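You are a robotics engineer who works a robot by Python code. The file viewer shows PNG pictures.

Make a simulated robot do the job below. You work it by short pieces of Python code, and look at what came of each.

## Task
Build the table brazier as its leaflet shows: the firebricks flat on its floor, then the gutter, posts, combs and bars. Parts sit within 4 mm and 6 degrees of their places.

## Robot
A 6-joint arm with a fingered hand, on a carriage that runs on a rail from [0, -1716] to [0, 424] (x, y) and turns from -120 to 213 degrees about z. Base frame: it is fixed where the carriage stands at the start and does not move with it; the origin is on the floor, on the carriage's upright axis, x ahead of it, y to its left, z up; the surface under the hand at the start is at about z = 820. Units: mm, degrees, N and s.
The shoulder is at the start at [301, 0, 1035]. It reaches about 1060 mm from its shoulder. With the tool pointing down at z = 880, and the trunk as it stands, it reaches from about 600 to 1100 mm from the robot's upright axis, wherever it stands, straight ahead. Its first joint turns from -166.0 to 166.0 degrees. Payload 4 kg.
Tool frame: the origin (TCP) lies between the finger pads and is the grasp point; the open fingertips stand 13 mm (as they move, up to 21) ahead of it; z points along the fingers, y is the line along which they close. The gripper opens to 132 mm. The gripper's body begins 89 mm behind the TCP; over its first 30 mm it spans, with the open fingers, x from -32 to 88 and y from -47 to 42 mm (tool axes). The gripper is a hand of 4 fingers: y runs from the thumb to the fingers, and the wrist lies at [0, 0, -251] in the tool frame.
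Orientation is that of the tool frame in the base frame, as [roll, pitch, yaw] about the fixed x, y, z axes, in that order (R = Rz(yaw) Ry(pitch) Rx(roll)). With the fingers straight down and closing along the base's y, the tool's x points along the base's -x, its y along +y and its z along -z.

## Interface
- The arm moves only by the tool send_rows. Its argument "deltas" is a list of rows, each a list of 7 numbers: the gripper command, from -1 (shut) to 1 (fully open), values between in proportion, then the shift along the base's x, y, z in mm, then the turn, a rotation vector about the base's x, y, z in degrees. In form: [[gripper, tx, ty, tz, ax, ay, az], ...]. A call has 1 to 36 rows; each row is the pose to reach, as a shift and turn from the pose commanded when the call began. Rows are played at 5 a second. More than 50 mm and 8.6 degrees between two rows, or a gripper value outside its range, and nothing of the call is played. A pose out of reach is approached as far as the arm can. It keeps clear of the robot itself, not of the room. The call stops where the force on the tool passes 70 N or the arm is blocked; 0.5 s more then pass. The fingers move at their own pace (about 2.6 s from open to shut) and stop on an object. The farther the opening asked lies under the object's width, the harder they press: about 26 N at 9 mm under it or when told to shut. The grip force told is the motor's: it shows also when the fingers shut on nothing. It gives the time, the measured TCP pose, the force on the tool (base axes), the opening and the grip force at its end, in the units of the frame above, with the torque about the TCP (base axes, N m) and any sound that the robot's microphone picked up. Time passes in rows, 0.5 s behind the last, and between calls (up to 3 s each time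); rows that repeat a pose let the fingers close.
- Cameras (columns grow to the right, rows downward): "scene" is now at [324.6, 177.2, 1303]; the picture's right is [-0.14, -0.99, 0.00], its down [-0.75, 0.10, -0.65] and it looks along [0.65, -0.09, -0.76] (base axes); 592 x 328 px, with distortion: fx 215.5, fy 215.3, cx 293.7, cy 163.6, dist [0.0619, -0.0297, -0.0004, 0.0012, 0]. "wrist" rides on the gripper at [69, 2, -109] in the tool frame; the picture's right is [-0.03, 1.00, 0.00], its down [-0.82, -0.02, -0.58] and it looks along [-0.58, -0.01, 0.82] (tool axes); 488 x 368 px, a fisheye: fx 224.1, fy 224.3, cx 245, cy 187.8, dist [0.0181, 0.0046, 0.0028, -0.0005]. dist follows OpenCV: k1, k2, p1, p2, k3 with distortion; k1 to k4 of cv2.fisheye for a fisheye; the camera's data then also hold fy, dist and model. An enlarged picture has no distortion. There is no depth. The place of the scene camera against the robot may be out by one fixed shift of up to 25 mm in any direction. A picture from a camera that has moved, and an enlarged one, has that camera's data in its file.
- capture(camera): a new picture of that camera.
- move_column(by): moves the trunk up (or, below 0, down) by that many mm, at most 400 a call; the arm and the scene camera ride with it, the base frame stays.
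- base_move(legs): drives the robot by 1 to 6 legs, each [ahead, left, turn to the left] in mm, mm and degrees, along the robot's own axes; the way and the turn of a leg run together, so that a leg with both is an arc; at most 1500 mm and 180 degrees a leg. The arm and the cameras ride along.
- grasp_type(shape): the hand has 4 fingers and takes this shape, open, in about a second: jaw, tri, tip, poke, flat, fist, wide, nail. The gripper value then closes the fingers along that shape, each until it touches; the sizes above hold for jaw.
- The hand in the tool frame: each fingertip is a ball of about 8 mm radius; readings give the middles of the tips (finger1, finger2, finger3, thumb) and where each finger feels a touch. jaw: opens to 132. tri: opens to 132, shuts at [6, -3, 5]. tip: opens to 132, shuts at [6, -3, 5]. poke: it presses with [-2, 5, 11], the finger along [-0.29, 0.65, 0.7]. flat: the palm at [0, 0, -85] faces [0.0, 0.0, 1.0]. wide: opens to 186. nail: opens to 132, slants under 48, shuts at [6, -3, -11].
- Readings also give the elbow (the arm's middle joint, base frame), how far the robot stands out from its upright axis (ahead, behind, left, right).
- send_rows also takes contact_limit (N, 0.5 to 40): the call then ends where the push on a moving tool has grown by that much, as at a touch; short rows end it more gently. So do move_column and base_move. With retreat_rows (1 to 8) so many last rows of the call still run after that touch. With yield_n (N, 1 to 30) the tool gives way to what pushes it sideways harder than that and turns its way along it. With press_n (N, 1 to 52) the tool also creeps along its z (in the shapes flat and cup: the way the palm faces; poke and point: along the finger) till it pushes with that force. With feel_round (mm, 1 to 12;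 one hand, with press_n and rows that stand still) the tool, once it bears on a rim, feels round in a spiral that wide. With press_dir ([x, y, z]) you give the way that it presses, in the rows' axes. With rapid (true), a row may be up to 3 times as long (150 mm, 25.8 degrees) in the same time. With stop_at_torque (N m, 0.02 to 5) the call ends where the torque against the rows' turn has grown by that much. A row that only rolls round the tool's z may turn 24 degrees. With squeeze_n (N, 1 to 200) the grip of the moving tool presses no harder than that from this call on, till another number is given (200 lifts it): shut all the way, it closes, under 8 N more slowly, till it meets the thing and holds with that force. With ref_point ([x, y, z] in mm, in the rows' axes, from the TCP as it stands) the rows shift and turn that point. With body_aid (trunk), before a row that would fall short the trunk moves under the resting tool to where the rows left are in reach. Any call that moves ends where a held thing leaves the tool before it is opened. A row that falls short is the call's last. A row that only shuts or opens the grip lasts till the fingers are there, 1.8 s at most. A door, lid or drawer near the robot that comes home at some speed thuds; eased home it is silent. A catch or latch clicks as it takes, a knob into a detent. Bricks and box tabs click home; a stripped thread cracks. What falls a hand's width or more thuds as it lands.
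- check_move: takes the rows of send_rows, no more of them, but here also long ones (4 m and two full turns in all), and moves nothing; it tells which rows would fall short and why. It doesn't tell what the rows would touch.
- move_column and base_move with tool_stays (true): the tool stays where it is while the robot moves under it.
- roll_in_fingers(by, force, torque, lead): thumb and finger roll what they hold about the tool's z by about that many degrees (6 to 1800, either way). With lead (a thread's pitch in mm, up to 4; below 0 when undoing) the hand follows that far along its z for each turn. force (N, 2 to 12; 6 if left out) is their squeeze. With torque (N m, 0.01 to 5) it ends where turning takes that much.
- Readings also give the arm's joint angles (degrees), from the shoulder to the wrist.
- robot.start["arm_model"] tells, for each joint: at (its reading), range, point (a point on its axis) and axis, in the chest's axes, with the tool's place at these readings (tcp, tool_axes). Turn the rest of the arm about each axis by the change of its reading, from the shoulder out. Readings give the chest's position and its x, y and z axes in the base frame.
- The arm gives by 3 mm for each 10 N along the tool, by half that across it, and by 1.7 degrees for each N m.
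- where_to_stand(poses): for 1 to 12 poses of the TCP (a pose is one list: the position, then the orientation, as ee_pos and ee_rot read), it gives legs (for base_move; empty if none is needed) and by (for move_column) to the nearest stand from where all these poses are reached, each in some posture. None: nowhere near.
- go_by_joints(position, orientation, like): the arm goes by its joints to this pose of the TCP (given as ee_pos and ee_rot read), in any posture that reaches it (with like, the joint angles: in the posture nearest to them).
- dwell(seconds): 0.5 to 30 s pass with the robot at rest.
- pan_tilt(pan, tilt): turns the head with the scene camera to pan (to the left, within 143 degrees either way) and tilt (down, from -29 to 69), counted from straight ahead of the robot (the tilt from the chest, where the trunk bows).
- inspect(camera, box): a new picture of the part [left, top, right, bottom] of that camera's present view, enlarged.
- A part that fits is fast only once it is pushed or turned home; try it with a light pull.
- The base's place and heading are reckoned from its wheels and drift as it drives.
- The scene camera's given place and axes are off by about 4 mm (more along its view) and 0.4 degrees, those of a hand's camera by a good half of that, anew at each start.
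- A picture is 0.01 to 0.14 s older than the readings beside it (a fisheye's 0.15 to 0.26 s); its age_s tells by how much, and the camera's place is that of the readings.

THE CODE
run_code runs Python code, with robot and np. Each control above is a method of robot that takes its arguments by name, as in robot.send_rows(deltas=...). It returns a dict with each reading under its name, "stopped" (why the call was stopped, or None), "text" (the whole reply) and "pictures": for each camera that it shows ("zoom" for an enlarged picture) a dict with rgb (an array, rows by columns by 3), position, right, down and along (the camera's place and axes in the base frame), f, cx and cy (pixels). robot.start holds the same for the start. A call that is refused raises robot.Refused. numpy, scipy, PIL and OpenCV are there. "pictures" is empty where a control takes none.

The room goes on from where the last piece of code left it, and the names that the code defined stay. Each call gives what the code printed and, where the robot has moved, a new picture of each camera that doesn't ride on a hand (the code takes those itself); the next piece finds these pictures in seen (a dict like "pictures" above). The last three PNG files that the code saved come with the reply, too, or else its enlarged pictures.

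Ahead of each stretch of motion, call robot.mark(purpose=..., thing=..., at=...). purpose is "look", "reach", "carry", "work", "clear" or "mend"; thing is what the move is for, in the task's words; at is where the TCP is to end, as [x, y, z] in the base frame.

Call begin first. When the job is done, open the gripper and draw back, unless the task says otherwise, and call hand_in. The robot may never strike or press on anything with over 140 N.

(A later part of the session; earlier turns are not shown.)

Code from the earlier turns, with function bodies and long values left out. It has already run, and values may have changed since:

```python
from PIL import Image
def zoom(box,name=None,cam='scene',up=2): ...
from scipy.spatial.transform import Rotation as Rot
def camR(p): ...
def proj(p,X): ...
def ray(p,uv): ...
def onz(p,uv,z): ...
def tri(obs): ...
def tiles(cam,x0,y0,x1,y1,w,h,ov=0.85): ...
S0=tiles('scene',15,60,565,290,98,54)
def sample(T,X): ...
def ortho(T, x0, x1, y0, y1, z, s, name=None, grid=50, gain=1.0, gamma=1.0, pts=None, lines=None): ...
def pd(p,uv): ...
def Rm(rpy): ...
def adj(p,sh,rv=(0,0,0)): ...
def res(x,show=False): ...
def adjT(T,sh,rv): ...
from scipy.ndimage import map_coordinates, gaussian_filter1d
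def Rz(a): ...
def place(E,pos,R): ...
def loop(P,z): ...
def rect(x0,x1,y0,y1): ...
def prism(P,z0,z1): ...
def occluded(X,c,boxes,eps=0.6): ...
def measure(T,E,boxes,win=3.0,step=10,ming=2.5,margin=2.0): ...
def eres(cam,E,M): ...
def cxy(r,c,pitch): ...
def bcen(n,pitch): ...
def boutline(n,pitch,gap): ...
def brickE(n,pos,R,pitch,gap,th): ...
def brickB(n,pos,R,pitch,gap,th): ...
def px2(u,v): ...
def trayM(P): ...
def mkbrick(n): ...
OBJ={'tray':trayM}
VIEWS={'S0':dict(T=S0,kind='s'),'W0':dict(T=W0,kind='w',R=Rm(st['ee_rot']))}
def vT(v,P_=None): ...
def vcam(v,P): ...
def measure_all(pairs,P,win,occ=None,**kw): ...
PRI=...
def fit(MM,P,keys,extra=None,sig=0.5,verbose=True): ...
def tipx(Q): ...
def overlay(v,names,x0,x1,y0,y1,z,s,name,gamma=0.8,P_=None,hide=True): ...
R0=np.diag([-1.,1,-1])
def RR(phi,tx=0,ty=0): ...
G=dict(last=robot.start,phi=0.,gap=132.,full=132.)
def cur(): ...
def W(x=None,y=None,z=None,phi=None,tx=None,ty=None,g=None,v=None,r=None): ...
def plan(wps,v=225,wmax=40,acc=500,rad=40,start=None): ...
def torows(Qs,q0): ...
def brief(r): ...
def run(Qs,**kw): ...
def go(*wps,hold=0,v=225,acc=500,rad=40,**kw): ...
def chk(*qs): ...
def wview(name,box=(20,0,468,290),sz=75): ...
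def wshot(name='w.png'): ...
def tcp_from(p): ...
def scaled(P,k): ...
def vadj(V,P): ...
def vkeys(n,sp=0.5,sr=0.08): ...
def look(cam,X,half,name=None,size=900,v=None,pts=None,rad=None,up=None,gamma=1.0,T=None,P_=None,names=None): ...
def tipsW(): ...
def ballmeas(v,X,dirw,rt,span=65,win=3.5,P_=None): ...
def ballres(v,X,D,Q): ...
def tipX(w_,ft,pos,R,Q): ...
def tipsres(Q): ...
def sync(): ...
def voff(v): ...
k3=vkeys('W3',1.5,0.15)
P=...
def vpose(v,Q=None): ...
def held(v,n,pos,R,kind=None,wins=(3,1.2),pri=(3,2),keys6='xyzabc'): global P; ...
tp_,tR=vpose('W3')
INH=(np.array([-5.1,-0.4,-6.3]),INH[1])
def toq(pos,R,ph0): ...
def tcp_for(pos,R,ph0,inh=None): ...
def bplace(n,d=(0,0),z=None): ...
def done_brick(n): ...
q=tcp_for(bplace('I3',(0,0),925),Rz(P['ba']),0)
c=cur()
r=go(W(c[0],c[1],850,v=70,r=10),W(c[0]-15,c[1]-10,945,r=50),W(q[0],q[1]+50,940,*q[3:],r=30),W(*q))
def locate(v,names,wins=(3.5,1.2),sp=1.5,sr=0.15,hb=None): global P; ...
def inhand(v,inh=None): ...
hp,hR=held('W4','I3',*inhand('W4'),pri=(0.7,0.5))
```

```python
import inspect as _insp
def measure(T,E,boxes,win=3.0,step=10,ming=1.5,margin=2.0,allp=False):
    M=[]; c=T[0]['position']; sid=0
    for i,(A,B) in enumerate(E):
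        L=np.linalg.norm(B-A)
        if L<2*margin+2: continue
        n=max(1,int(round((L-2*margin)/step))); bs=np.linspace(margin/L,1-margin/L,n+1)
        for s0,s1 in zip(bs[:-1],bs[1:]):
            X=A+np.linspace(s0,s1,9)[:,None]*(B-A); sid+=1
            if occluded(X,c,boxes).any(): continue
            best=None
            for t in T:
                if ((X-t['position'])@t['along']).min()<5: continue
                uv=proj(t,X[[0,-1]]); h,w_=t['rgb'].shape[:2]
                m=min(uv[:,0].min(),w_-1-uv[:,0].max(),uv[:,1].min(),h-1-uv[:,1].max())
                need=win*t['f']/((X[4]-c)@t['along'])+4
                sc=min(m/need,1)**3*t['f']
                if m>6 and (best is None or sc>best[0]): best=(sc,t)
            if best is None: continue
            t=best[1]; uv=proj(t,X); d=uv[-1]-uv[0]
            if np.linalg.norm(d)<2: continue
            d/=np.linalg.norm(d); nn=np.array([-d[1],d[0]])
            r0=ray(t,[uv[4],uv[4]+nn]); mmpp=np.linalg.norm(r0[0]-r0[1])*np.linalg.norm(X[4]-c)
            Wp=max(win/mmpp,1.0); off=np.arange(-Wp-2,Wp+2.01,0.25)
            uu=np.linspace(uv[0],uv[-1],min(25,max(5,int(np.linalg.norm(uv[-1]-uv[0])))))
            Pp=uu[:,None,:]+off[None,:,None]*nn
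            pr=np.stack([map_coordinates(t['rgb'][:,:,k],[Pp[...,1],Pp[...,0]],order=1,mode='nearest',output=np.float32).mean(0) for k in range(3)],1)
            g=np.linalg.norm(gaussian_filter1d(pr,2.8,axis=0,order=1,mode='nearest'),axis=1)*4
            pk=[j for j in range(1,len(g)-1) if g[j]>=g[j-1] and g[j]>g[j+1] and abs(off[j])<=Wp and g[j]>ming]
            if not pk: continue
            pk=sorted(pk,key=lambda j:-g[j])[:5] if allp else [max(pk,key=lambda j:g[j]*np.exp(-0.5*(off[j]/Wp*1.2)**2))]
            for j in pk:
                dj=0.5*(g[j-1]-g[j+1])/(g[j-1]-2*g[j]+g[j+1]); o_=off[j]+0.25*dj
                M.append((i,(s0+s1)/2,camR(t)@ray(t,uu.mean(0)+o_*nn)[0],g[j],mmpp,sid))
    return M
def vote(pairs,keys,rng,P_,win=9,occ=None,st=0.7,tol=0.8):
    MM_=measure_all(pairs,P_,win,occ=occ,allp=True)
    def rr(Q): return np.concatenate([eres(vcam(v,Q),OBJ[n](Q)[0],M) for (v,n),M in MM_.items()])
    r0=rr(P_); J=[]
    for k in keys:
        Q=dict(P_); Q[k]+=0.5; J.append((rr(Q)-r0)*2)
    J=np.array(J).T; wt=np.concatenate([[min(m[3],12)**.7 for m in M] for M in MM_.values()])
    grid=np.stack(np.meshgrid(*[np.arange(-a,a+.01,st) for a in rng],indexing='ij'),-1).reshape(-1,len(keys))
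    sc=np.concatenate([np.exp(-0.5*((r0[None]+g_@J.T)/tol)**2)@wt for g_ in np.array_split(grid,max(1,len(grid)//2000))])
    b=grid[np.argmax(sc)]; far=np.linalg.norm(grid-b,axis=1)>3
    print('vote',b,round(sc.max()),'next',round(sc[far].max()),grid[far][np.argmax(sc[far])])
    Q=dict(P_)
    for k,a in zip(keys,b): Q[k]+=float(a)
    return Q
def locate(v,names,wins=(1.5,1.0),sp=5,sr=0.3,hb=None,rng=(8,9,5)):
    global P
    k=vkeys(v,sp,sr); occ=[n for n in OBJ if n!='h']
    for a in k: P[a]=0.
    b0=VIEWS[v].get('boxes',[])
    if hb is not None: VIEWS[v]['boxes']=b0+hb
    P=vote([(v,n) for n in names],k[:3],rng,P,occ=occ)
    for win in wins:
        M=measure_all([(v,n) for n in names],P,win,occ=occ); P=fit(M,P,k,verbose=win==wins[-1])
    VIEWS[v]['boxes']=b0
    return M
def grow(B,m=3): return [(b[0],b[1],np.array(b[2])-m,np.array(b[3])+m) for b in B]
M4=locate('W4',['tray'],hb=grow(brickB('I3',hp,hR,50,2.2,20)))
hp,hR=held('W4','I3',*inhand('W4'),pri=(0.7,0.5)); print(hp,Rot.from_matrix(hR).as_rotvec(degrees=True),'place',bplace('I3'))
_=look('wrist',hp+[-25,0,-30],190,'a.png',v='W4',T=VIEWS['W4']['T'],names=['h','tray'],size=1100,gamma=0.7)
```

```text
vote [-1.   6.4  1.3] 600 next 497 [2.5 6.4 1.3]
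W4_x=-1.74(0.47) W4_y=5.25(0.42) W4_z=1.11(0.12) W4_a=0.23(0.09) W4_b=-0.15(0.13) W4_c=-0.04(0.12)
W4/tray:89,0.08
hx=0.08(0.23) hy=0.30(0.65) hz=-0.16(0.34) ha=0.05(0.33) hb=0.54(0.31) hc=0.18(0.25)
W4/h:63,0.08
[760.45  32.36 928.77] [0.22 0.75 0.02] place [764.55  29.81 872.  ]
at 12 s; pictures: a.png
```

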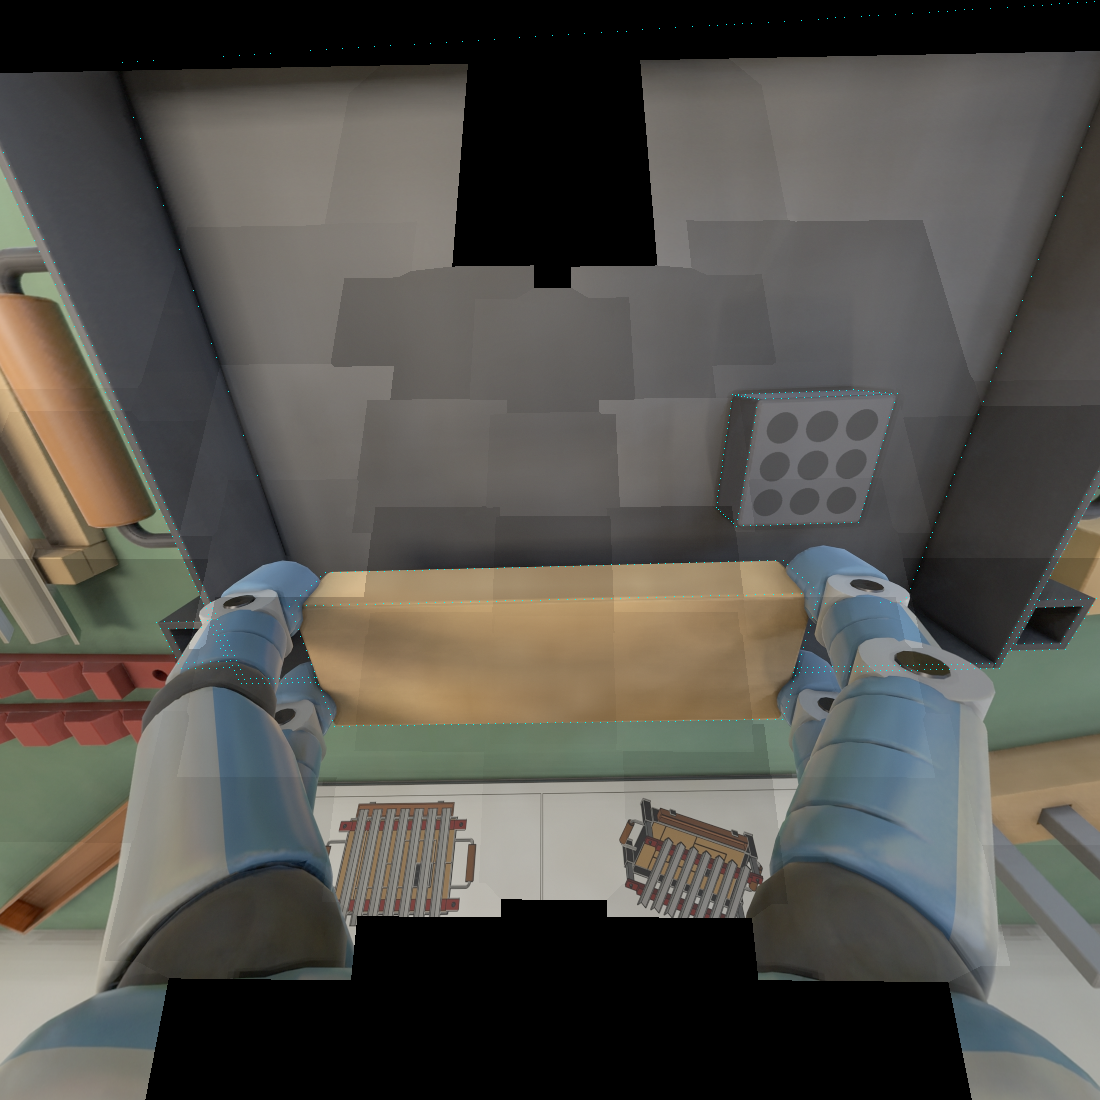

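```python
def sview(name,box):
    VIEWS[name]=dict(T=tiles('scene',*box,98,54),kind='s'); return VIEWS[name]['T']
T=sview('S4',(225,110,405,220)); print(T[0]['position'],S0[0]['position'],T[0]['along']-S0[0]['along'],G['last']['robot x, y, heading'],G['last']['chest position'])
_=locate('S4',['tray'],hb=grow(brickB('I3',hp,hR,50,2.2,20),15))
hp2,hR2=held('S4','I3',hp,hR,pri=(3,0.5),wins=(5,2,1)); print(hp2)
_=look('scene',hp+[-50,10,-30],200,'a.png',v='S4',T=T,names=['h','tray'],size=1100,gamma=0.8)
```

```text
[ 324.7  177.2 1302.9] [ 324.6  177.2 1303. ] [-0.  0. -0.] [-2.5, 0.9, 0.0] [301.6, -0.2, 1035.2]
vote [-0.3  0.1 -0.1] 1521 next 1393 [ 1.8 -0.6 -2.2]
S4_x=-0.13(0.35) S4_y=0.65(0.73) S4_z=-1.12(0.52) S4_a=-0.09(0.06) S4_b=-0.08(0.05) S4_c=-0.03(0.05)
S4/tray:228,0.08
hx=-4.64(0.76) hy=-1.10(0.23) hz=2.02(0.69) ha=-0.17(0.27) hb=-0.38(0.24) hc=-0.08(0.29)
S4/h:95,0.09
[755.8   31.27 930.78]
at 12 s; pictures: a.png
```

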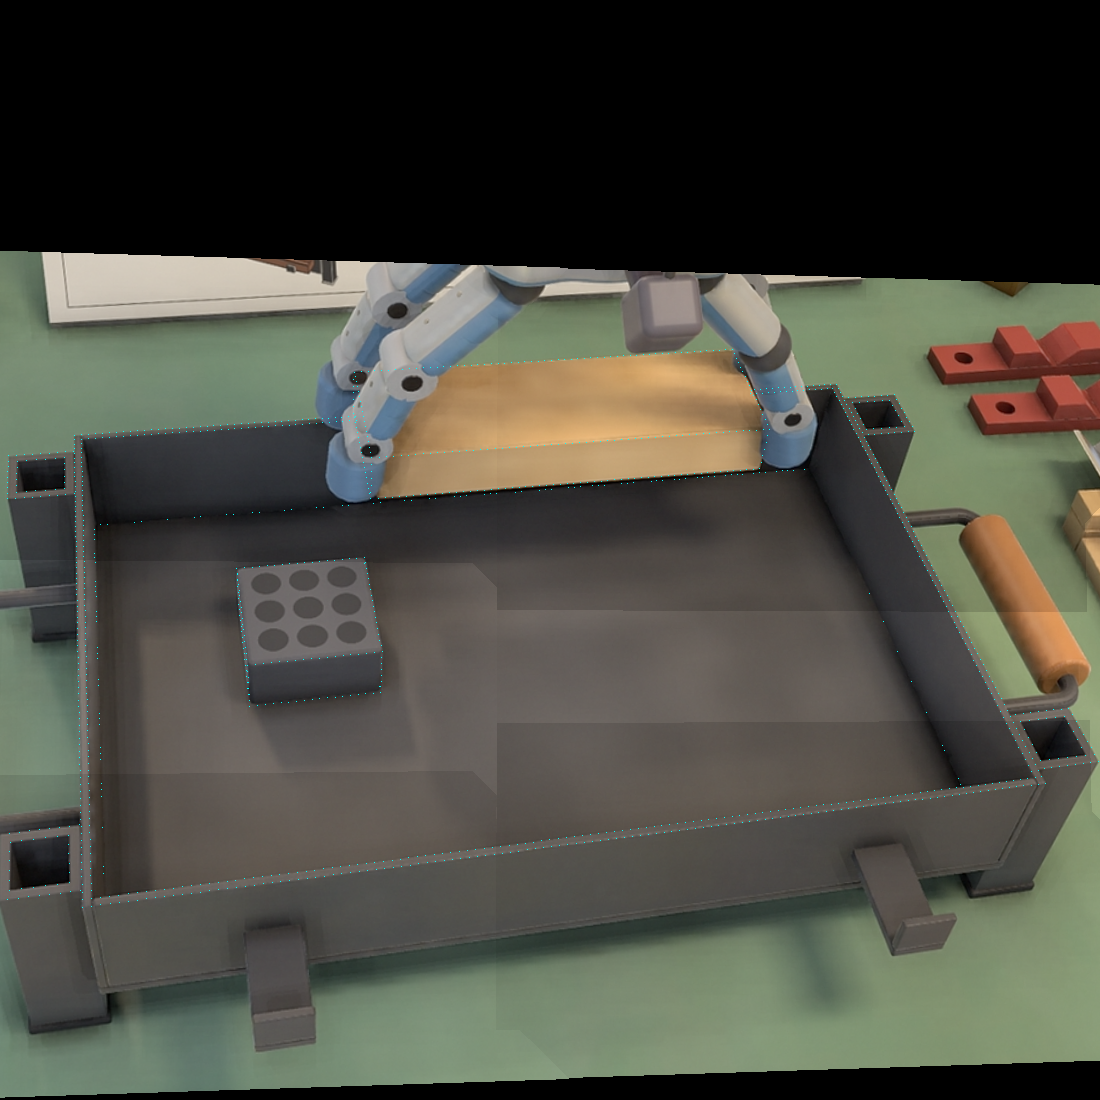

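```python
def rel(d=(0,0,0),a=(0,0,0),g=None,**kw):
    c=cur(); return W(*(c[:3]+d),*(c[3:6]+a),g=g,**kw)
r=go(rel((3.5,-1.6,-47),(0,0,-0.3)),v=90)
def check_held(v,n,names,sbox=(225,110,405,220),scene=True,pri=(0.7,0.5),show=True,half=150):
    sync(); wview(v); vkeys(v); hp,hR=inhand(v)
    locate(v,names,hb=grow(brickB(n,hp,hR,50,2.2,20)))
    hp,hR=held(v,n,*inhand(v),pri=pri); print('wrist:',hp,Rot.from_matrix(hR).as_rotvec(degrees=True))
    a=look('wrist',hp+[0,0,-10],half,v=v,T=VIEWS[v]['T'],names=['h']+names,size=700,gamma=0.7)
    if scene:
        s='S'+v; T=sview(s,sbox); locate(s,names,hb=grow(brickB(n,hp,hR,50,2.2,20),12),rng=(2,2,2),sp=0.7,sr=0.07)
        hp2,hR2=held(s,n,hp,hR,pri=(1.2,0.5),wins=(4,2,1)); print('scene:',hp2,Rot.from_matrix(hR2).as_rotvec(degrees=True))
        b=look('scene',hp+[0,0,-10],half,v=s,T=T,names=['h']+names,size=700,gamma=0.7)
        Image.fromarray(np.hstack([np.array(a['I']),np.array(b['I'])])).save('a.png')
    else: a['I'].save('a.png')
    print('place',bplace(n)); return hp,hR
hp,hR=check_held('W5','I3',['tray'])
```

```text
t=13.6 q=[762.4   27.6  876.8   -0.29   0.18  -4.7 ] F=[0.7, -0.3, 1.2] T=[0.34, 0.06, -0.07] gap=148.3 grip=25.8 | stop: None | touch: [[20.7, 75.1, -7.3], [-18.2, 74.5, -5.5], [-17.3, -74.8, -5.0], [18.4, -74.3, -7.9]] ; joints allow a turn about the tool's z of: [250.0, -80.0]
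vote [-1.   0.1  2. ] 484 next 400 [-0.3  2.9  0.6]
W5_x=-1.29(0.56) W5_y=1.51(0.46) W5_z=2.52(0.20) W5_a=-0.29(0.10) W5_b=0.15(0.19) W5_c=-0.22(0.14)
W5/tray:67,0.13
hx=0.05(0.23) hy=0.00(0.70) hz=-0.56(0.34) ha=-0.13(0.34) hb=0.34(0.30) hc=0.07(0.25)
W5/h:62,0.05
wrist: [765.99  28.62 884.46] [ 0.06  0.28 -0.38]
vote [0.1 0.1 0.1] 1708 next 1410 [ 1.5 -2.  -2. ]
SW5_x=0.09(0.24) SW5_y=-0.04(0.41) SW5_z=-0.68(0.33) SW5_a=-0.03(0.03) SW5_b=-0.03(0.03) SW5_c=0.00(0.03)
SW5/tray:261,0.08
hx=-1.72(0.63) hy=-0.91(0.22) hz=-1.28(0.63) ha=0.06(0.28) hb=-0.43(0.24) hc=-0.16(0.27)
SW5/h:86,0.06
scene: [764.27  27.71 883.19] [ 0.12 -0.14 -0.54]
place [764.55  29.81 872.  ]
at 14 s; pictures: scene, a.png
```

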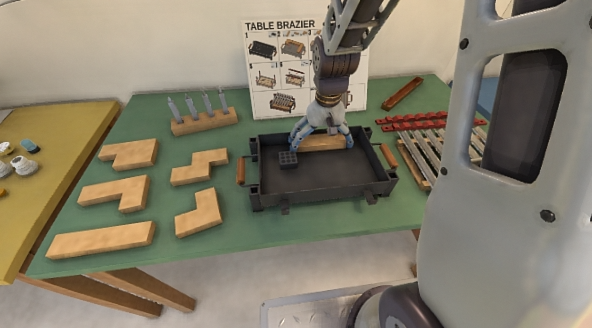

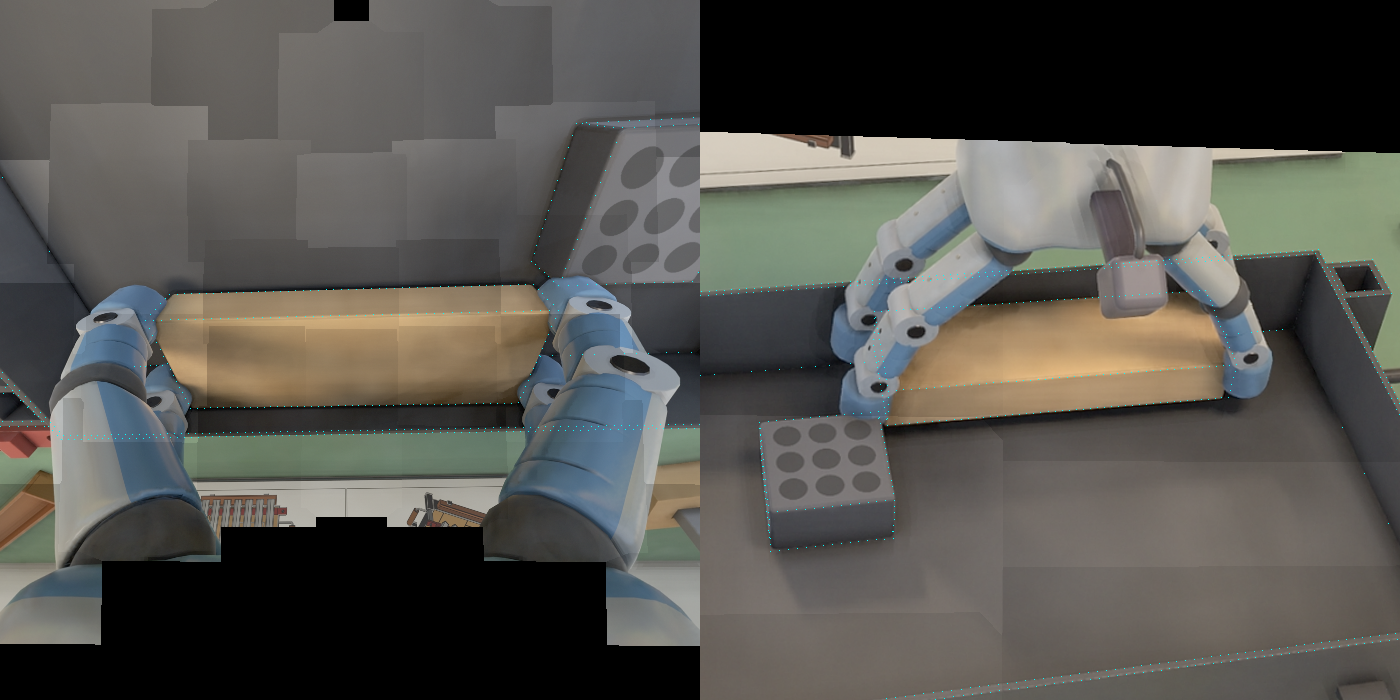

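```python
robot.mark(purpose='carry',thing='straight 3-cell firebrick',at=[762,29,877])
r=go(rel((0.2,1.9,0.8),(0,0,0.4)),hold=1)
robot.mark(purpose='clear',thing='straight 3-cell firebrick',at=[755,35,950])
c=cur()
r=run(np.array([np.r_[c[:6],158]]*2))
c=cur()
r=go(W(c[0]-2,c[1],c[2]+30,r=15),W(c[0]-25,c[1]+25,965,-5,0,0,g=150))
done_brick('I3')
sync(); wview('W6'); locate('W6',['tray']); 
def seated(n,vs,rng=(6,6)):
    global P
    occ=[a for a in OBJ if a!='h']; P=vote([(v,n) for v in vs],[n+'x',n+'y'],rng,P,occ=occ,win=7)
    for win in(2,1):
        M=measure_all([(v,n) for v in vs],P,win,occ=occ); P=fit(M,P,[n+'x',n+'y',n+'a'],verbose=win==1)
    print(n,'off its place by',np.array([P[n+'x'],P[n+'y']])-bplace(n)[:2],round(P[n+'a']-P['ba'],2))
seated('I3',['W6'])
overlay('W6',['tray','I3'],640,820,-130,240,872,3,'a.png',gamma=0.7)
```

```text
t=14.2 q=[762.7   30.   875.5   -0.39   0.27  -4.3 ] F=[-0.1, -2.9, 0.8] T=[0.25, 0.06, 0.0] gap=148.3 grip=26.2 | stop: None | touch: [[20.1, 75.3, -6.9], [-18.5, 73.9, -4.8], [-17.6, -73.7, -5.8], [17.6, -73.6, -7.6]] ; joints allow a turn about the tool's z of: [250.0, -80.0]
t=16.0 q=[763.1   29.7  875.3   -0.59   0.26  -4.3 ] F=[2.9, -1.0, 0.1] T=[-0.03, 0.0, -0.15] gap=160.7 grip=0.1 | stop: None | mean force: [1.47, -1.19, -0.82] ; touch: [[24.0, 83.9, -4.4], -, -, -] ; joints allow a turn about the tool's z of: [250.0, -80.0]
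t=17.5 q=[738.3   56.7  962.9   -4.3   -0.5    0.04] F=[0.6, 0.1, 0.9] T=[-0.02, 0.0, -0.02] gap=147.7 grip=0.2 | stop: None | joints allow a turn about the tool's z of: [250.0, -90.0]
vote [-0.3  1.5 -0.8] 1381 next 1106 [-0.3  5.  -0.8]
W6_x=-0.94(0.34) W6_y=1.28(0.30) W6_z=-0.98(0.08) W6_a=0.09(0.06) W6_b=-0.24(0.09) W6_c=-0.07(0.03)
W6/tray:199,0.06
vote [-0.4 -1.1] 407 next 338 [-0.4  3.8]
I3x=764.19(0.08) I3y=28.68(0.20) I3a=0.11(0.12)
W6/I3:54,0.11
I3 off its place by [-0.36 -1.14] 0.16
at 17 s; pictures: scene, a.png
```

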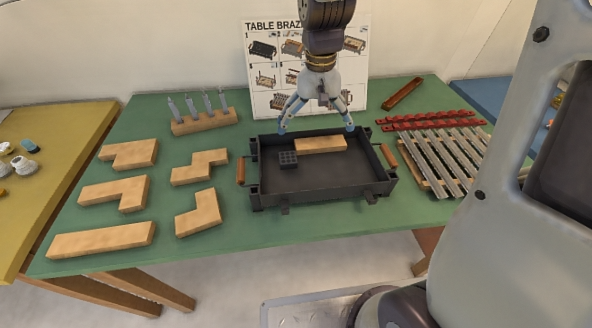

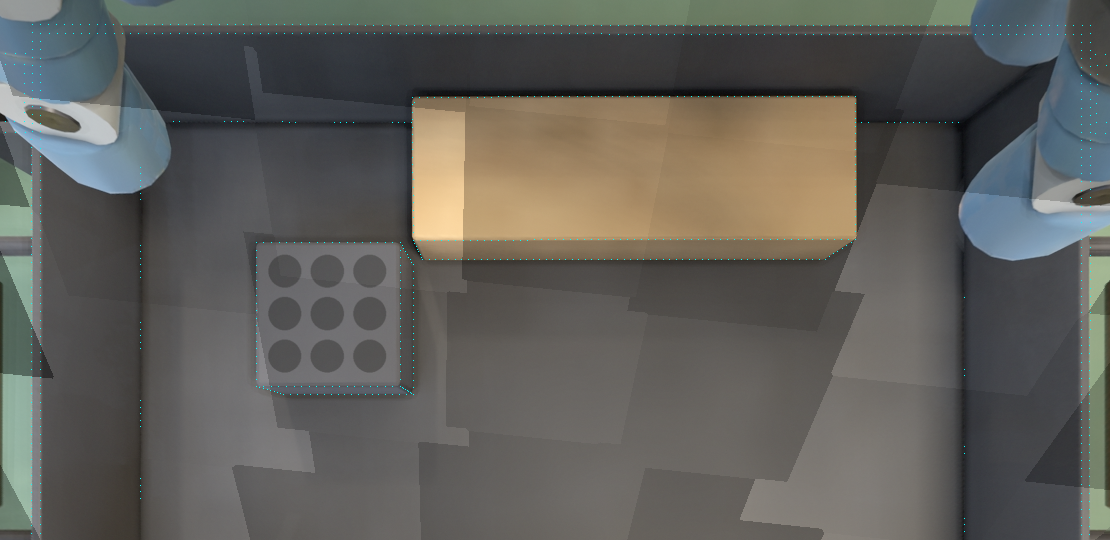

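```python
robot.mark(purpose='reach',thing='long 4-cell firebrick',at=[565,559,841])
r=go(W(620,430,955,-70,0,0,g=80,r=90),W(P['I4x'],P['I4y'],875,P['I4a']-180,0,0,g=68)); print(r['fingertips'])
def at_pick(v,n,others,half=150):
    sync(); wview(v); locate(v,[n]+others); p,R=vpose(v); q=toq(p,R,G['phi']); print('true',q,'read',cur()[:6])
    look('wrist',[P[n+'x'],P[n+'y'],835],half,'a.png',v=v,T=VIEWS[v]['T'],names=[n]+others,size=800); return q
q=at_pick('W7','I4',['V','L'])
```

```text
t=21.2 q=[566.  559.9 877.4 -88.7   0.1  -0.1] F=[0.1, -0.6, 0.7] T=[-0.01, -0.03, 0.01] gap=67.3 grip=0.0 | stop: None | joints allow a turn about the tool's z of: [110.0, -230.0]
[[17.5, 42.3, 5.2], [-18.1, 41.4, 5.3], [-18.3, -41.8, 5.6], [18.8, -41.9, 5.6]]
vote [ 0.4  2.9 -0.8] 791 next 659 [ 0.4 -0.6 -0.1]
W7_x=-0.20(0.36) W7_y=2.92(0.40) W7_z=-0.50(0.36) W7_a=-0.09(0.11) W7_b=-0.06(0.13) W7_c=0.45(0.05)
W7/I4:46,0.05 W7/V:11,0.07 W7/L:45,0.07
true [564.21 561.64 876.99 -88.3    0.08  -0.23] read [563.75 558.89 877.38 -88.75   0.18  -0.17]
at 21 s; pictures: scene, a.png
```

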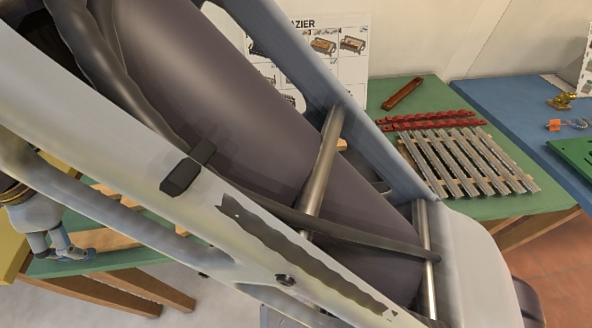

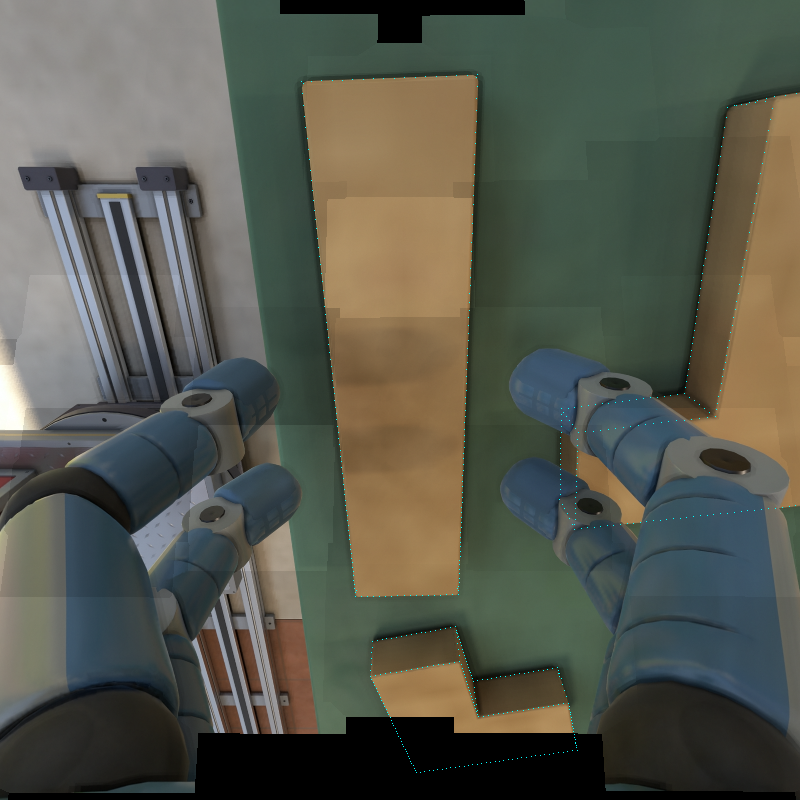

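```python
def move_true(q,t,**kw):
    t=np.array(t,float); return rel(t[:3]-q[:3],t[3:6]-q[3:6],**kw)
r=go(move_true(q,[P['I4x'],P['I4y'],840.0,P['I4a']-180,0,0]),v=100)
c=cur(); r=run(np.array([np.r_[c[:6],37]]*3)); print(r['fingertips'])
def at_grip(v,n,others,half=130):
    global INH
    sync(); wview(v,box=(30,0,460,290)); pos=[P[n+'x'],P[n+'y'],P['zt']+P['th']]; locate(v,others,hb=grow(OBJ[n](P)[1],3))
    hp,hR=held(v,n,pos,Rz(P[n+'a']),wins=(4,2,1),pri=(2,1)); p,R=vpose(v); INH=(R.T@(hp-p),R.T@hR)
    print('tcp',toq(p,R,G['phi']),'brick',hp,'in hand',INH[0])
    look('wrist',hp,half,'a.png',v=v,T=VIEWS[v]['T'],names=['h']+others,size=800)
at_grip('W8','I4',['V','L'])
```

```text
t=22.1 q=[563.5  555.2  839.8  -88.7    0.19   0.4 ] F=[0.1, 0.1, -0.5] T=[0.0, 0.01, -0.01] gap=67.8 grip=0.1 | stop: None | joints allow a turn about the tool's z of: [110.0, -230.0]
t=23.8 q=[563.7  555.1  839.3  -88.7    0.19   0.4 ] F=[1.1, -0.2, -0.5] T=[-0.03, -0.02, -0.01] gap=44.3 grip=21.0 | stop: None | mean force: [0.32, -0.06, -0.15] ; touch: [[17.9, 23.9, 4.4], [-17.4, 24.4, 4.1], [-18.2, -22.6, 4.0], [18.6, -24.2, 4.1]] ; joints allow a turn about the tool's z of: [110.0, -230.0]
[[17.8, 29.3, 3.7], [-17.7, 29.1, 3.1], [-17.0, -27.7, 3.7], [18.1, -28.7, 4.2]]
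vote [ 1.1  2.9 -1.5] 333 next 311 [ 3.2  1.5 -3.6]
W8_x=0.86(0.51) W8_y=2.96(0.81) W8_z=-0.78(0.66) W8_a=0.02(0.20) W8_b=0.13(0.22) W8_c=-0.05(0.21)
W8/L:46,0.06
hx=-0.22(0.11) hy=-0.50(0.96) hz=-0.05(0.36) ha=-0.03(0.28) hb=0.04(0.72) hc=-0.16(0.07)
W8/h:46,0.01
tcp [563.93 557.05 838.98 -88.74   0.12   0.41] brick [564.32 558.1  839.05] in hand [ 1.04  0.41 -0.07]
at 24 s; pictures: scene, a.png
```

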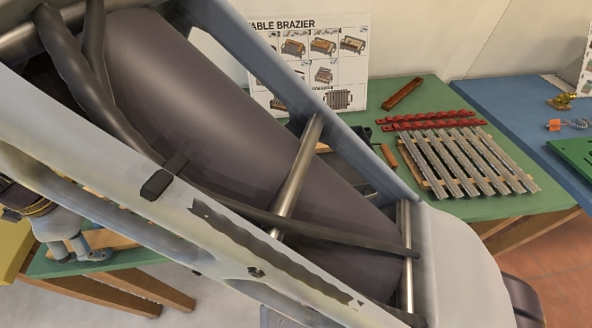

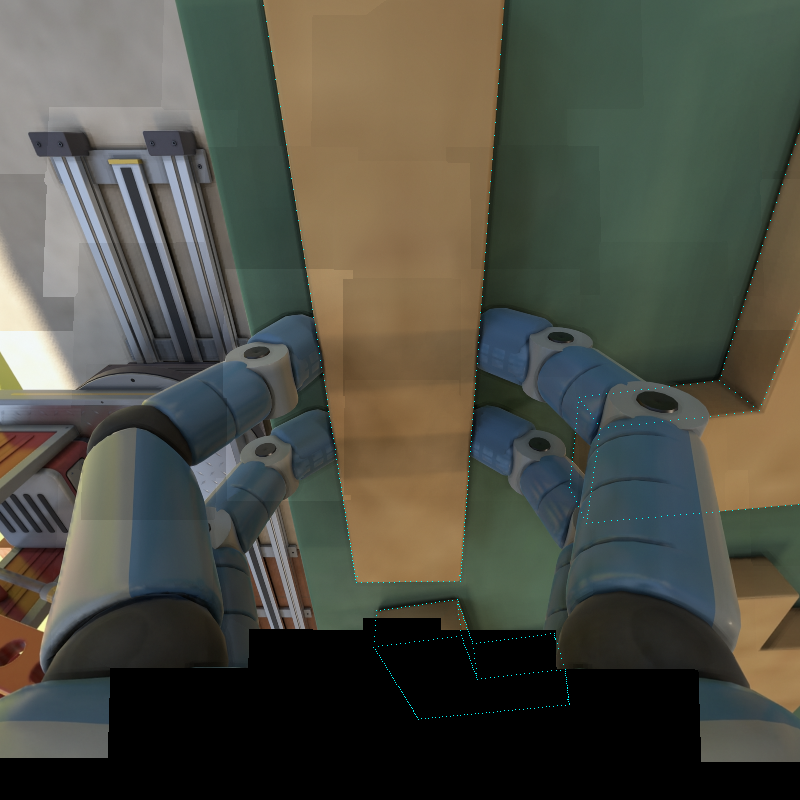

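```python
def carry(n,ph,d=(0,0),ztop=926,zc=960,g=None):
    q=tcp_for(bplace(n,d,ztop),Rz(P['ba']),ph); c=cur(); print(q)
    robot.mark(purpose='carry',thing=NAMES[n],at=[round(q[0]),round(q[1]),round(q[2]-17)])
    u=q[:2]-c[:2]; u/=np.linalg.norm(u)
    r=go(W(c[0],c[1],c[2]+20,v=80,r=12,g=g),W(*(c[:2]+u*30),zc,c[3]+(q[3]-c[3])*0.08,r=60),W(*(q[:2]-u*12),zc-5,*q[3:],r=22),W(*q,v=120))
    OBJ.pop(n,None); OBJ.pop('h',None); print(r['fingertips']); return r
NAMES={'I4':'long 4-cell firebrick','V':'corner firebrick','L':'L-shaped firebrick','P':'P-shaped firebrick','S':'S-shaped firebrick'}
r=carry('I4',0,d=(0,-0.6),g=35)
hp,hR=check_held('W9','I4',['tray','I3'])
```

```text
[688.42 -70.31 925.93 179.67   0.36  -0.16]
t=29.5 q=[650.2  124.4  955.2  102.9   -0.23  -0.36] F=[-0.2, -0.3, -4.5] T=[0.02, -0.02, 0.02] gap=44.1 grip=26.1 | stop: None | touch: [[17.8, 23.5, 4.1], [-17.4, 24.2, 4.1], [-18.3, -23.5, 4.1], [17.8, -24.1, 4.4]] ; out of reach, approached as far as the arm can: row 26 (row 26: joint 6 at its end (1 is at the shoulder); short by 6.0 mm and 2.0 degrees) ; joints allow a turn about the tool's z of: [340.0, 0.0]
Traceback (most recent call last):
  File "code29", line 9, in <module>
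    r=carry('I4',0,d=(0,-0.6),g=35)
  File "code29", line 6, in carry
    r=go(W(c[0],c[1],c[2]+20,v=80,r=12,g=g),W(*(c[:2]+u*30),zc,c[3]+(q[3]-c[3])*0.08,r=60),W(*(q[:2]-u*12),zc-5,*q[3:],r=22),W(*q,v=120))
  File "code12", line 60, in go
    return run(Qs,**kw)
  File "code12", line 52, in run
    r=robot.send_rows(deltas=torows(part,q0),**kw); G['last']=r; G['gap']=part[-1][6]
Refused: row 1 steps farther than a row can; nothing moved
at 29 s; pictures: scene
```

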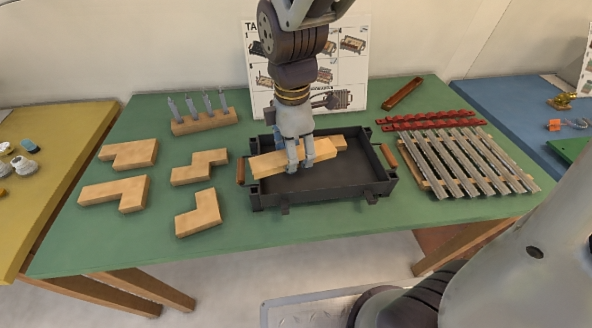

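```python
INH=(INH[0],INH[1]@Rz(180))
def safe(Qs):
    for i in range(0,len(Qs),36):
        t=robot.check_move(deltas=torows(Qs[i:i+36],cur()))['text'] if i==0 else 'every row'
        if not t.startswith('every row'): raise RuntimeError(t)
def go(*wps,hold=0,v=225,acc=500,rad=40,**kw):
    Qs=plan(wps,v=v,acc=acc,rad=rad)
    if hold: Qs=np.r_[Qs,[Qs[-1]]*hold]
    if len(Qs)>6: safe(Qs)
    return run(Qs,**kw)
def carry(n,ph,d=(0,0),ztop=926,zc=960,g=None):
    q=tcp_for(bplace(n,d,ztop),Rz(P['ba']),ph); c=cur(); print(q); assert abs(q[3]-ph)<10
    robot.mark(purpose='carry',thing=NAMES[n],at=[round(q[0]),round(q[1]),round(q[2]-17)])
    u=q[:2]-c[:2]; u/=np.linalg.norm(u)
    r=go(W(c[0],c[1],c[2]+20,v=80,r=12,g=g),W(*(c[:2]+u*30),zc,c[3]+(q[3]-c[3])*0.08,r=60),W(*(q[:2]-u*12),zc-5,*q[3:],r=22),W(*q,v=120))
    OBJ.pop(n,None); OBJ.pop('h',None); print(r['fingertips']); return r
G['phi']=103; sync(); print(cur())
q=tcp_for(bplace('I4',(0,-0.6),926),Rz(P['ba']),0); print(q); assert abs(q[3])<5
robot.mark(purpose='carry',thing=NAMES['I4'],at=[688,-70,909])
r=go(W(q[0],q[1]+10,953,*q[3:],r=22),W(*q,v=120))
OBJ.pop('I4'); OBJ.pop('h',None)
hp,hR=check_held('W9','I4',['tray','I3'])
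```

```text
[649.41 125.73 955.18 102.87  -0.15  -0.2   35.  ]
[690.51 -71.13 925.93  -0.33  -0.36   0.16]
t=33.1 q=[690.5 -74.7 926.4  -0.2  -0.3   0.4] F=[0.1, 0.2, -3.7] T=[0.03, 0.0, -0.02] gap=44.1 grip=25.9 | stop: None | touch: [[17.6, 23.9, 4.3], [-18.3, 24.1, 4.2], [-18.0, -24.3, 3.9], [18.1, -24.1, 3.8]] ; joints allow a turn about the tool's z of: [270.0, -70.0]
vote [-1.   2.2  1.3] 602 next 549 [-1.  -0.6  2.7]
W9_x=-1.39(0.51) W9_y=1.78(0.45) W9_z=0.52(0.42) W9_a=0.15(0.12) W9_b=-0.09(0.18) W9_c=-0.15(0.05)
W9/tray:94,0.06 W9/I3:7,0.15
hx=0.00(0.70) hy=-0.02(0.11) hz=-0.24(0.37) ha=0.01(0.50) hb=-0.31(0.30) hc=-0.15(0.08)
W9/h:34,0.04
wrist: [688.53 -70.81 926.36] [ 0.31 -0.14 -0.17]
vote [ 0.1  0.1 -0.6] 1582 next 1461 [-2.  -0.6  1.5]
SW9_x=-0.07(0.25) SW9_y=-0.28(0.43) SW9_z=-0.01(0.48) SW9_a=0.02(0.04) SW9_b=-0.01(0.04) SW9_c=-0.01(0.03)
SW9/tray:184,0.14 SW9/I3:59,0.28
hx=-1.01(0.55) hy=-0.71(0.38) hz=-0.18(0.64) ha=0.02(0.27) hb=-0.16(0.15) hc=0.06(0.11)
SW9/h:110,0.09
scene: [687.52 -71.51 926.18] [ 0.33 -0.3  -0.11]
place [689.47 -70.12 872.  ]
at 33 s; pictures: scene, a.png
```

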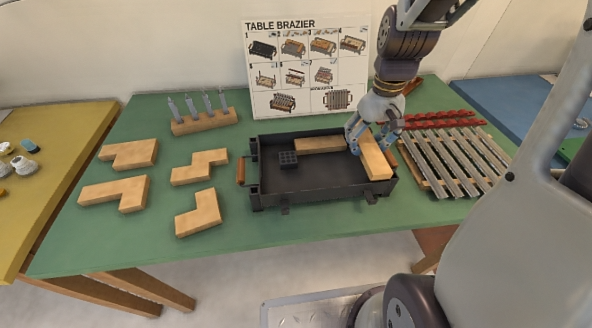

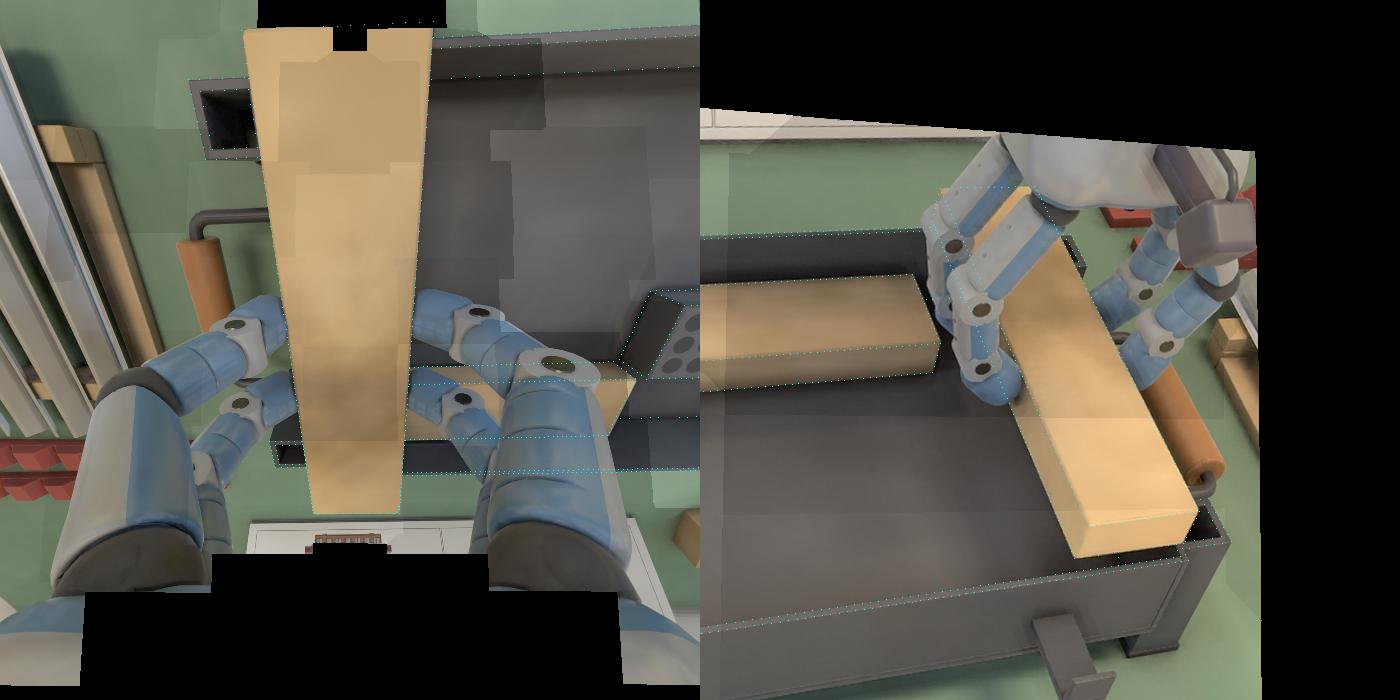

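```python
c=cur()
r=go(rel((1.5,0.7,-5),r=3),rel((1.5,0.7,-19)),v=40,contact_limit=2.5)
hp,hR=check_held('W10','I4',['tray','I3'])
```

```text
t=34.5 q=[691.2 -71.5 912.7  -0.2  -0.5   0.3] F=[1.4, -0.4, -3.2] T=[-0.01, -0.05, -0.01] gap=44.1 grip=25.9 | stop: stopped in row 3: the force on the tool changed by as much as was asked; the commanded pose now lies on the row's line, as far along as the tool got | touch: [[17.8, 24.0, 4.8], [-18.0, 24.2, 3.7], [-19.7, -23.8, 4.9], [18.1, -24.2, 3.9]] ; joints allow a turn about the tool's z of: [270.0, -70.0] ; stopped in row 3: the force on the tool changed by as much as was asked; the commanded pose now lies on the row's line, as far along as the tool got
vote [-2.4  0.1 -0.8] 559 next 484 [-2.4 -2.7  0.6]
W10_x=-2.32(0.49) W10_y=0.79(0.49) W10_z=-0.89(0.41) W10_a=-0.04(0.14) W10_b=0.01(0.19) W10_c=-0.15(0.06)
W10/tray:80,0.08 W10/I3:7,0.13
hx=0.00(0.70) hy=0.01(0.10) hz=-0.21(0.34) ha=0.01(0.50) hb=-0.38(0.28) hc=-0.14(0.07)
W10/h:39,0.04
wrist: [689.35 -69.56 912.77] [ 0.11 -0.29 -0.09]
vote [ 0.8  0.1 -1.3] 1537 next 1494 [-1.3  0.1  1.5]
SW10_x=0.06(0.25) SW10_y=-0.17(0.44) SW10_z=0.06(0.51) SW10_a=0.00(0.04) SW10_b=0.01(0.04) SW10_c=-0.01(0.03)
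SW10/tray:182,0.13 SW10/I3:52,0.30
hx=-0.87(0.54) hy=-0.23(0.37) hz=0.34(0.65) ha=-0.14(0.28) hb=-0.21(0.16) hc=0.05(0.11)
SW10/h:110,0.10
scene: [688.48 -69.78 913.11] [-0.03 -0.49 -0.04]
place [689.47 -70.12 872.  ]
at 34 s; pictures: scene, a.png
```

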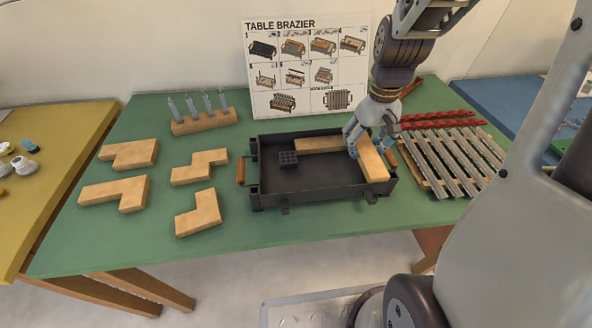

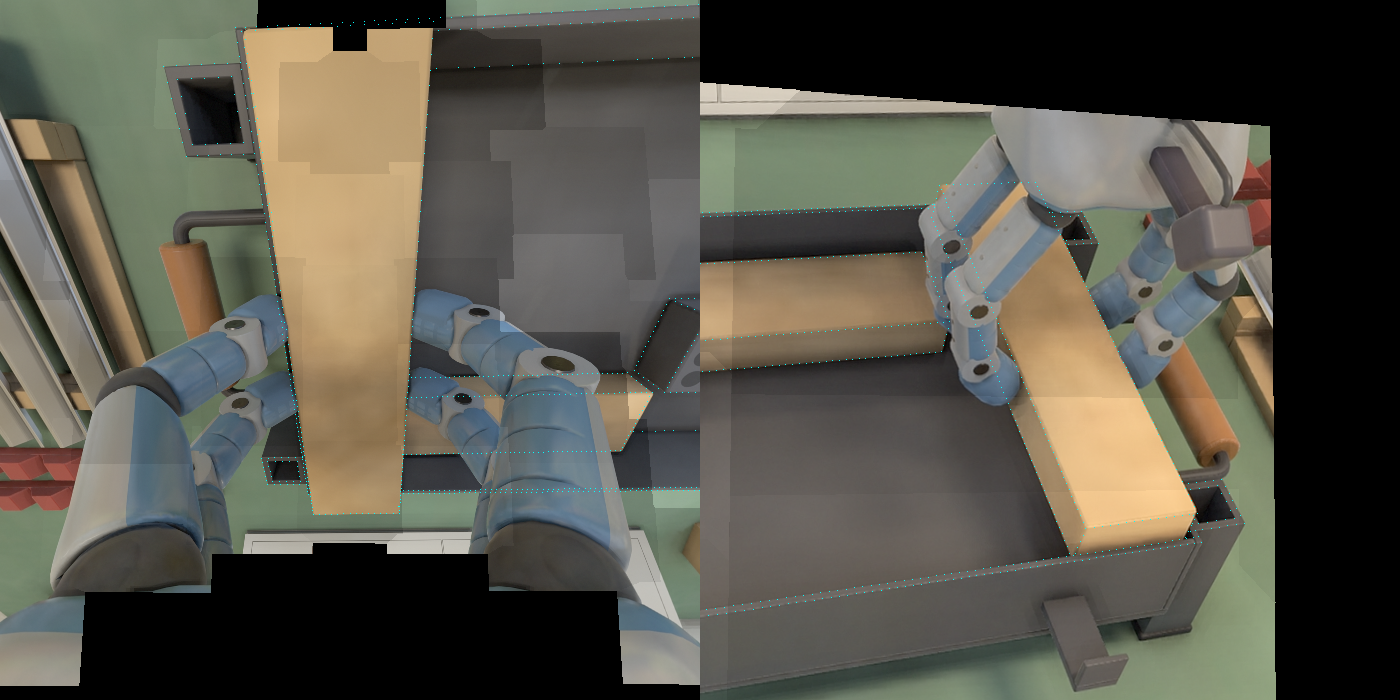

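```python
r=go(rel((0.5,-1.8,-3.2)),hold=1)
hp,hR=check_held('W11','I4',['tray','I3'])
```

```text
t=34.9 q=[692.6  -73.   911.8   -0.7   -0.6    0.21] F=[-1.9, 1.6, 3.8] T=[-0.21, -0.18, -0.05] gap=44.1 grip=26.2 | stop: None | touch: [[17.5, 23.9, 3.8], [-17.6, 25.4, 4.3], [-18.5, -23.9, 5.8], [17.6, -23.9, 4.2]] ; joints allow a turn about the tool's z of: [270.0, -70.0]
vote [-3.1  2.2  1.3] 463 next 419 [-3.1  5.  -0.1]
W11_x=-1.87(0.49) W11_y=0.50(0.50) W11_z=0.91(0.41) W11_a=0.26(0.14) W11_b=0.04(0.19) W11_c=0.46(0.06)
W11/tray:79,0.08 W11/I3:7,0.21
hx=-0.14(0.43) hy=0.09(0.11) hz=-0.21(0.38) ha=0.01(0.50) hb=-0.44(0.31) hc=-0.08(0.09)
W11/h:34,0.05
wrist: [689.3  -69.86 912.83] [ 0.07 -0.47 -0.03]
vote [ 0.8  0.1 -1.3] 1529 next 1489 [-1.3  0.1  1.5]
SW11_x=0.08(0.25) SW11_y=-0.19(0.44) SW11_z=0.05(0.51) SW11_a=0.01(0.04) SW11_b=0.01(0.04) SW11_c=-0.01(0.03)
SW11/tray:182,0.13 SW11/I3:51,0.29
hx=-0.74(0.54) hy=-0.33(0.37) hz=0.30(0.64) ha=-0.11(0.28) hb=-0.10(0.17) hc=-0.60(0.10)
SW11/h:110,0.10
scene: [688.56 -70.18 913.13] [-0.05 -0.57 -0.63]
place [689.47 -70.12 872.  ]
at 35 s; pictures: scene, a.png
```

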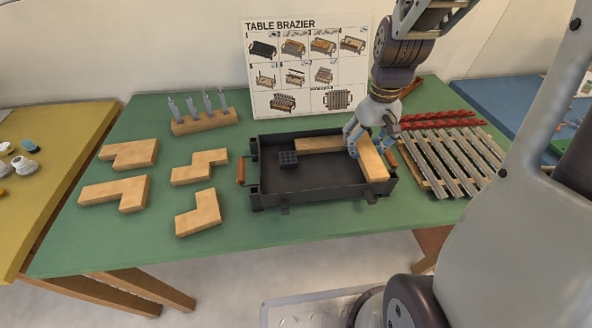

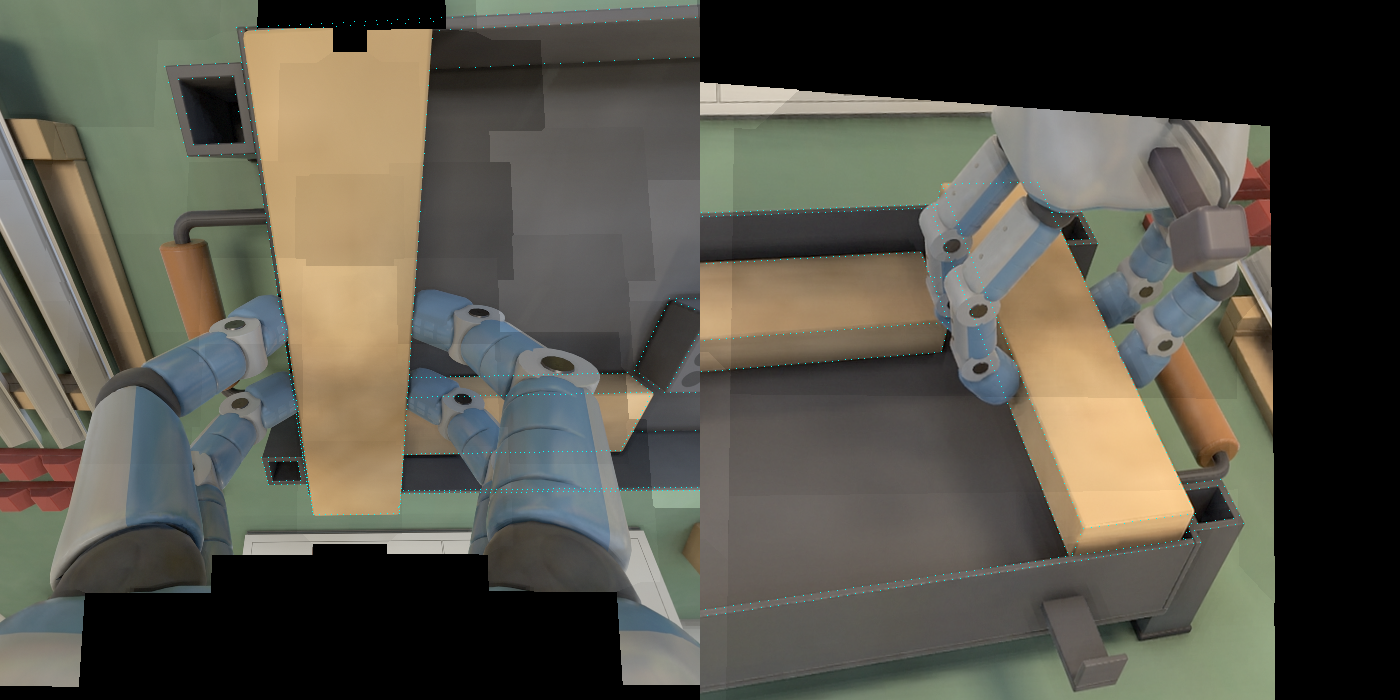

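```python
r=go(rel((0,0,1.8),(0.3,0,0)),hold=1)
robot.mark(purpose='clear',thing=NAMES['I4'],at=[685,-45,960])
c=cur(); r=run(np.array([np.r_[c[:6],62]]*2))
c=cur(); r=go(W(c[0],c[1]+2,c[2]+20,r=15),W(c[0]-5,c[1]+50,965,2,0,0,g=85))
done_brick('I4')
sync(); wview('W12'); locate('W12',['tray','I3']); seated('I4',['W12'])
overlay('W12',['tray','I3','I4'],570,820,-130,240,872,3,'a.png',gamma=0.7)
```

```text
t=35.7 q=[692.6 -73.3 912.   -0.3  -0.6   0.2] F=[-0.9, 0.1, -0.8] T=[-0.11, -0.08, 0.02] gap=44.1 grip=25.9 | stop: None | touch: [[17.8, 24.4, 4.1], [-17.8, 25.1, 3.9], [-19.0, -24.5, 4.9], [18.3, -24.0, 3.0]] ; joints allow a turn about the tool's z of: [270.0, -70.0]
t=37.2 q=[693.2 -72.8 911.5  -0.2  -0.5   0.3] F=[-0.7, 0.4, -0.5] T=[-0.01, 0.03, 0.03] gap=61.5 grip=0.0 | stop: None | mean force: [-0.34, 0.46, 1.44] ; joints allow a turn about the tool's z of: [270.0, -70.0]
t=38.5 q=[686.  -22.5 966.2   1.9   0.1   0. ] F=[0.5, -0.4, -0.1] T=[0.0, 0.0, 0.0] gap=82.9 grip=0.1 | stop: None | joints allow a turn about the tool's z of: [260.0, -70.0]
vote [-1.7  0.1 -1.5] 1568 next 1304 [-1.7  2.9 -2.9]
W12_x=-1.44(0.28) W12_y=0.55(0.32) W12_z=-1.28(0.22) W12_a=-0.06(0.06) W12_b=0.02(0.08) W12_c=-0.04(0.03)
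W12/tray:183,0.11 W12/I3:33,0.12
vote [ 1.7 -1.1] 423 next 398 [-6.  -1.1]
I4x=690.54(0.25) I4y=-71.00(0.08) I4a=-0.54(0.08)
W12/I4:59,0.10
I4 off its place by [ 1.07 -0.88] -0.49
at 38 s; pictures: scene, a.png
```

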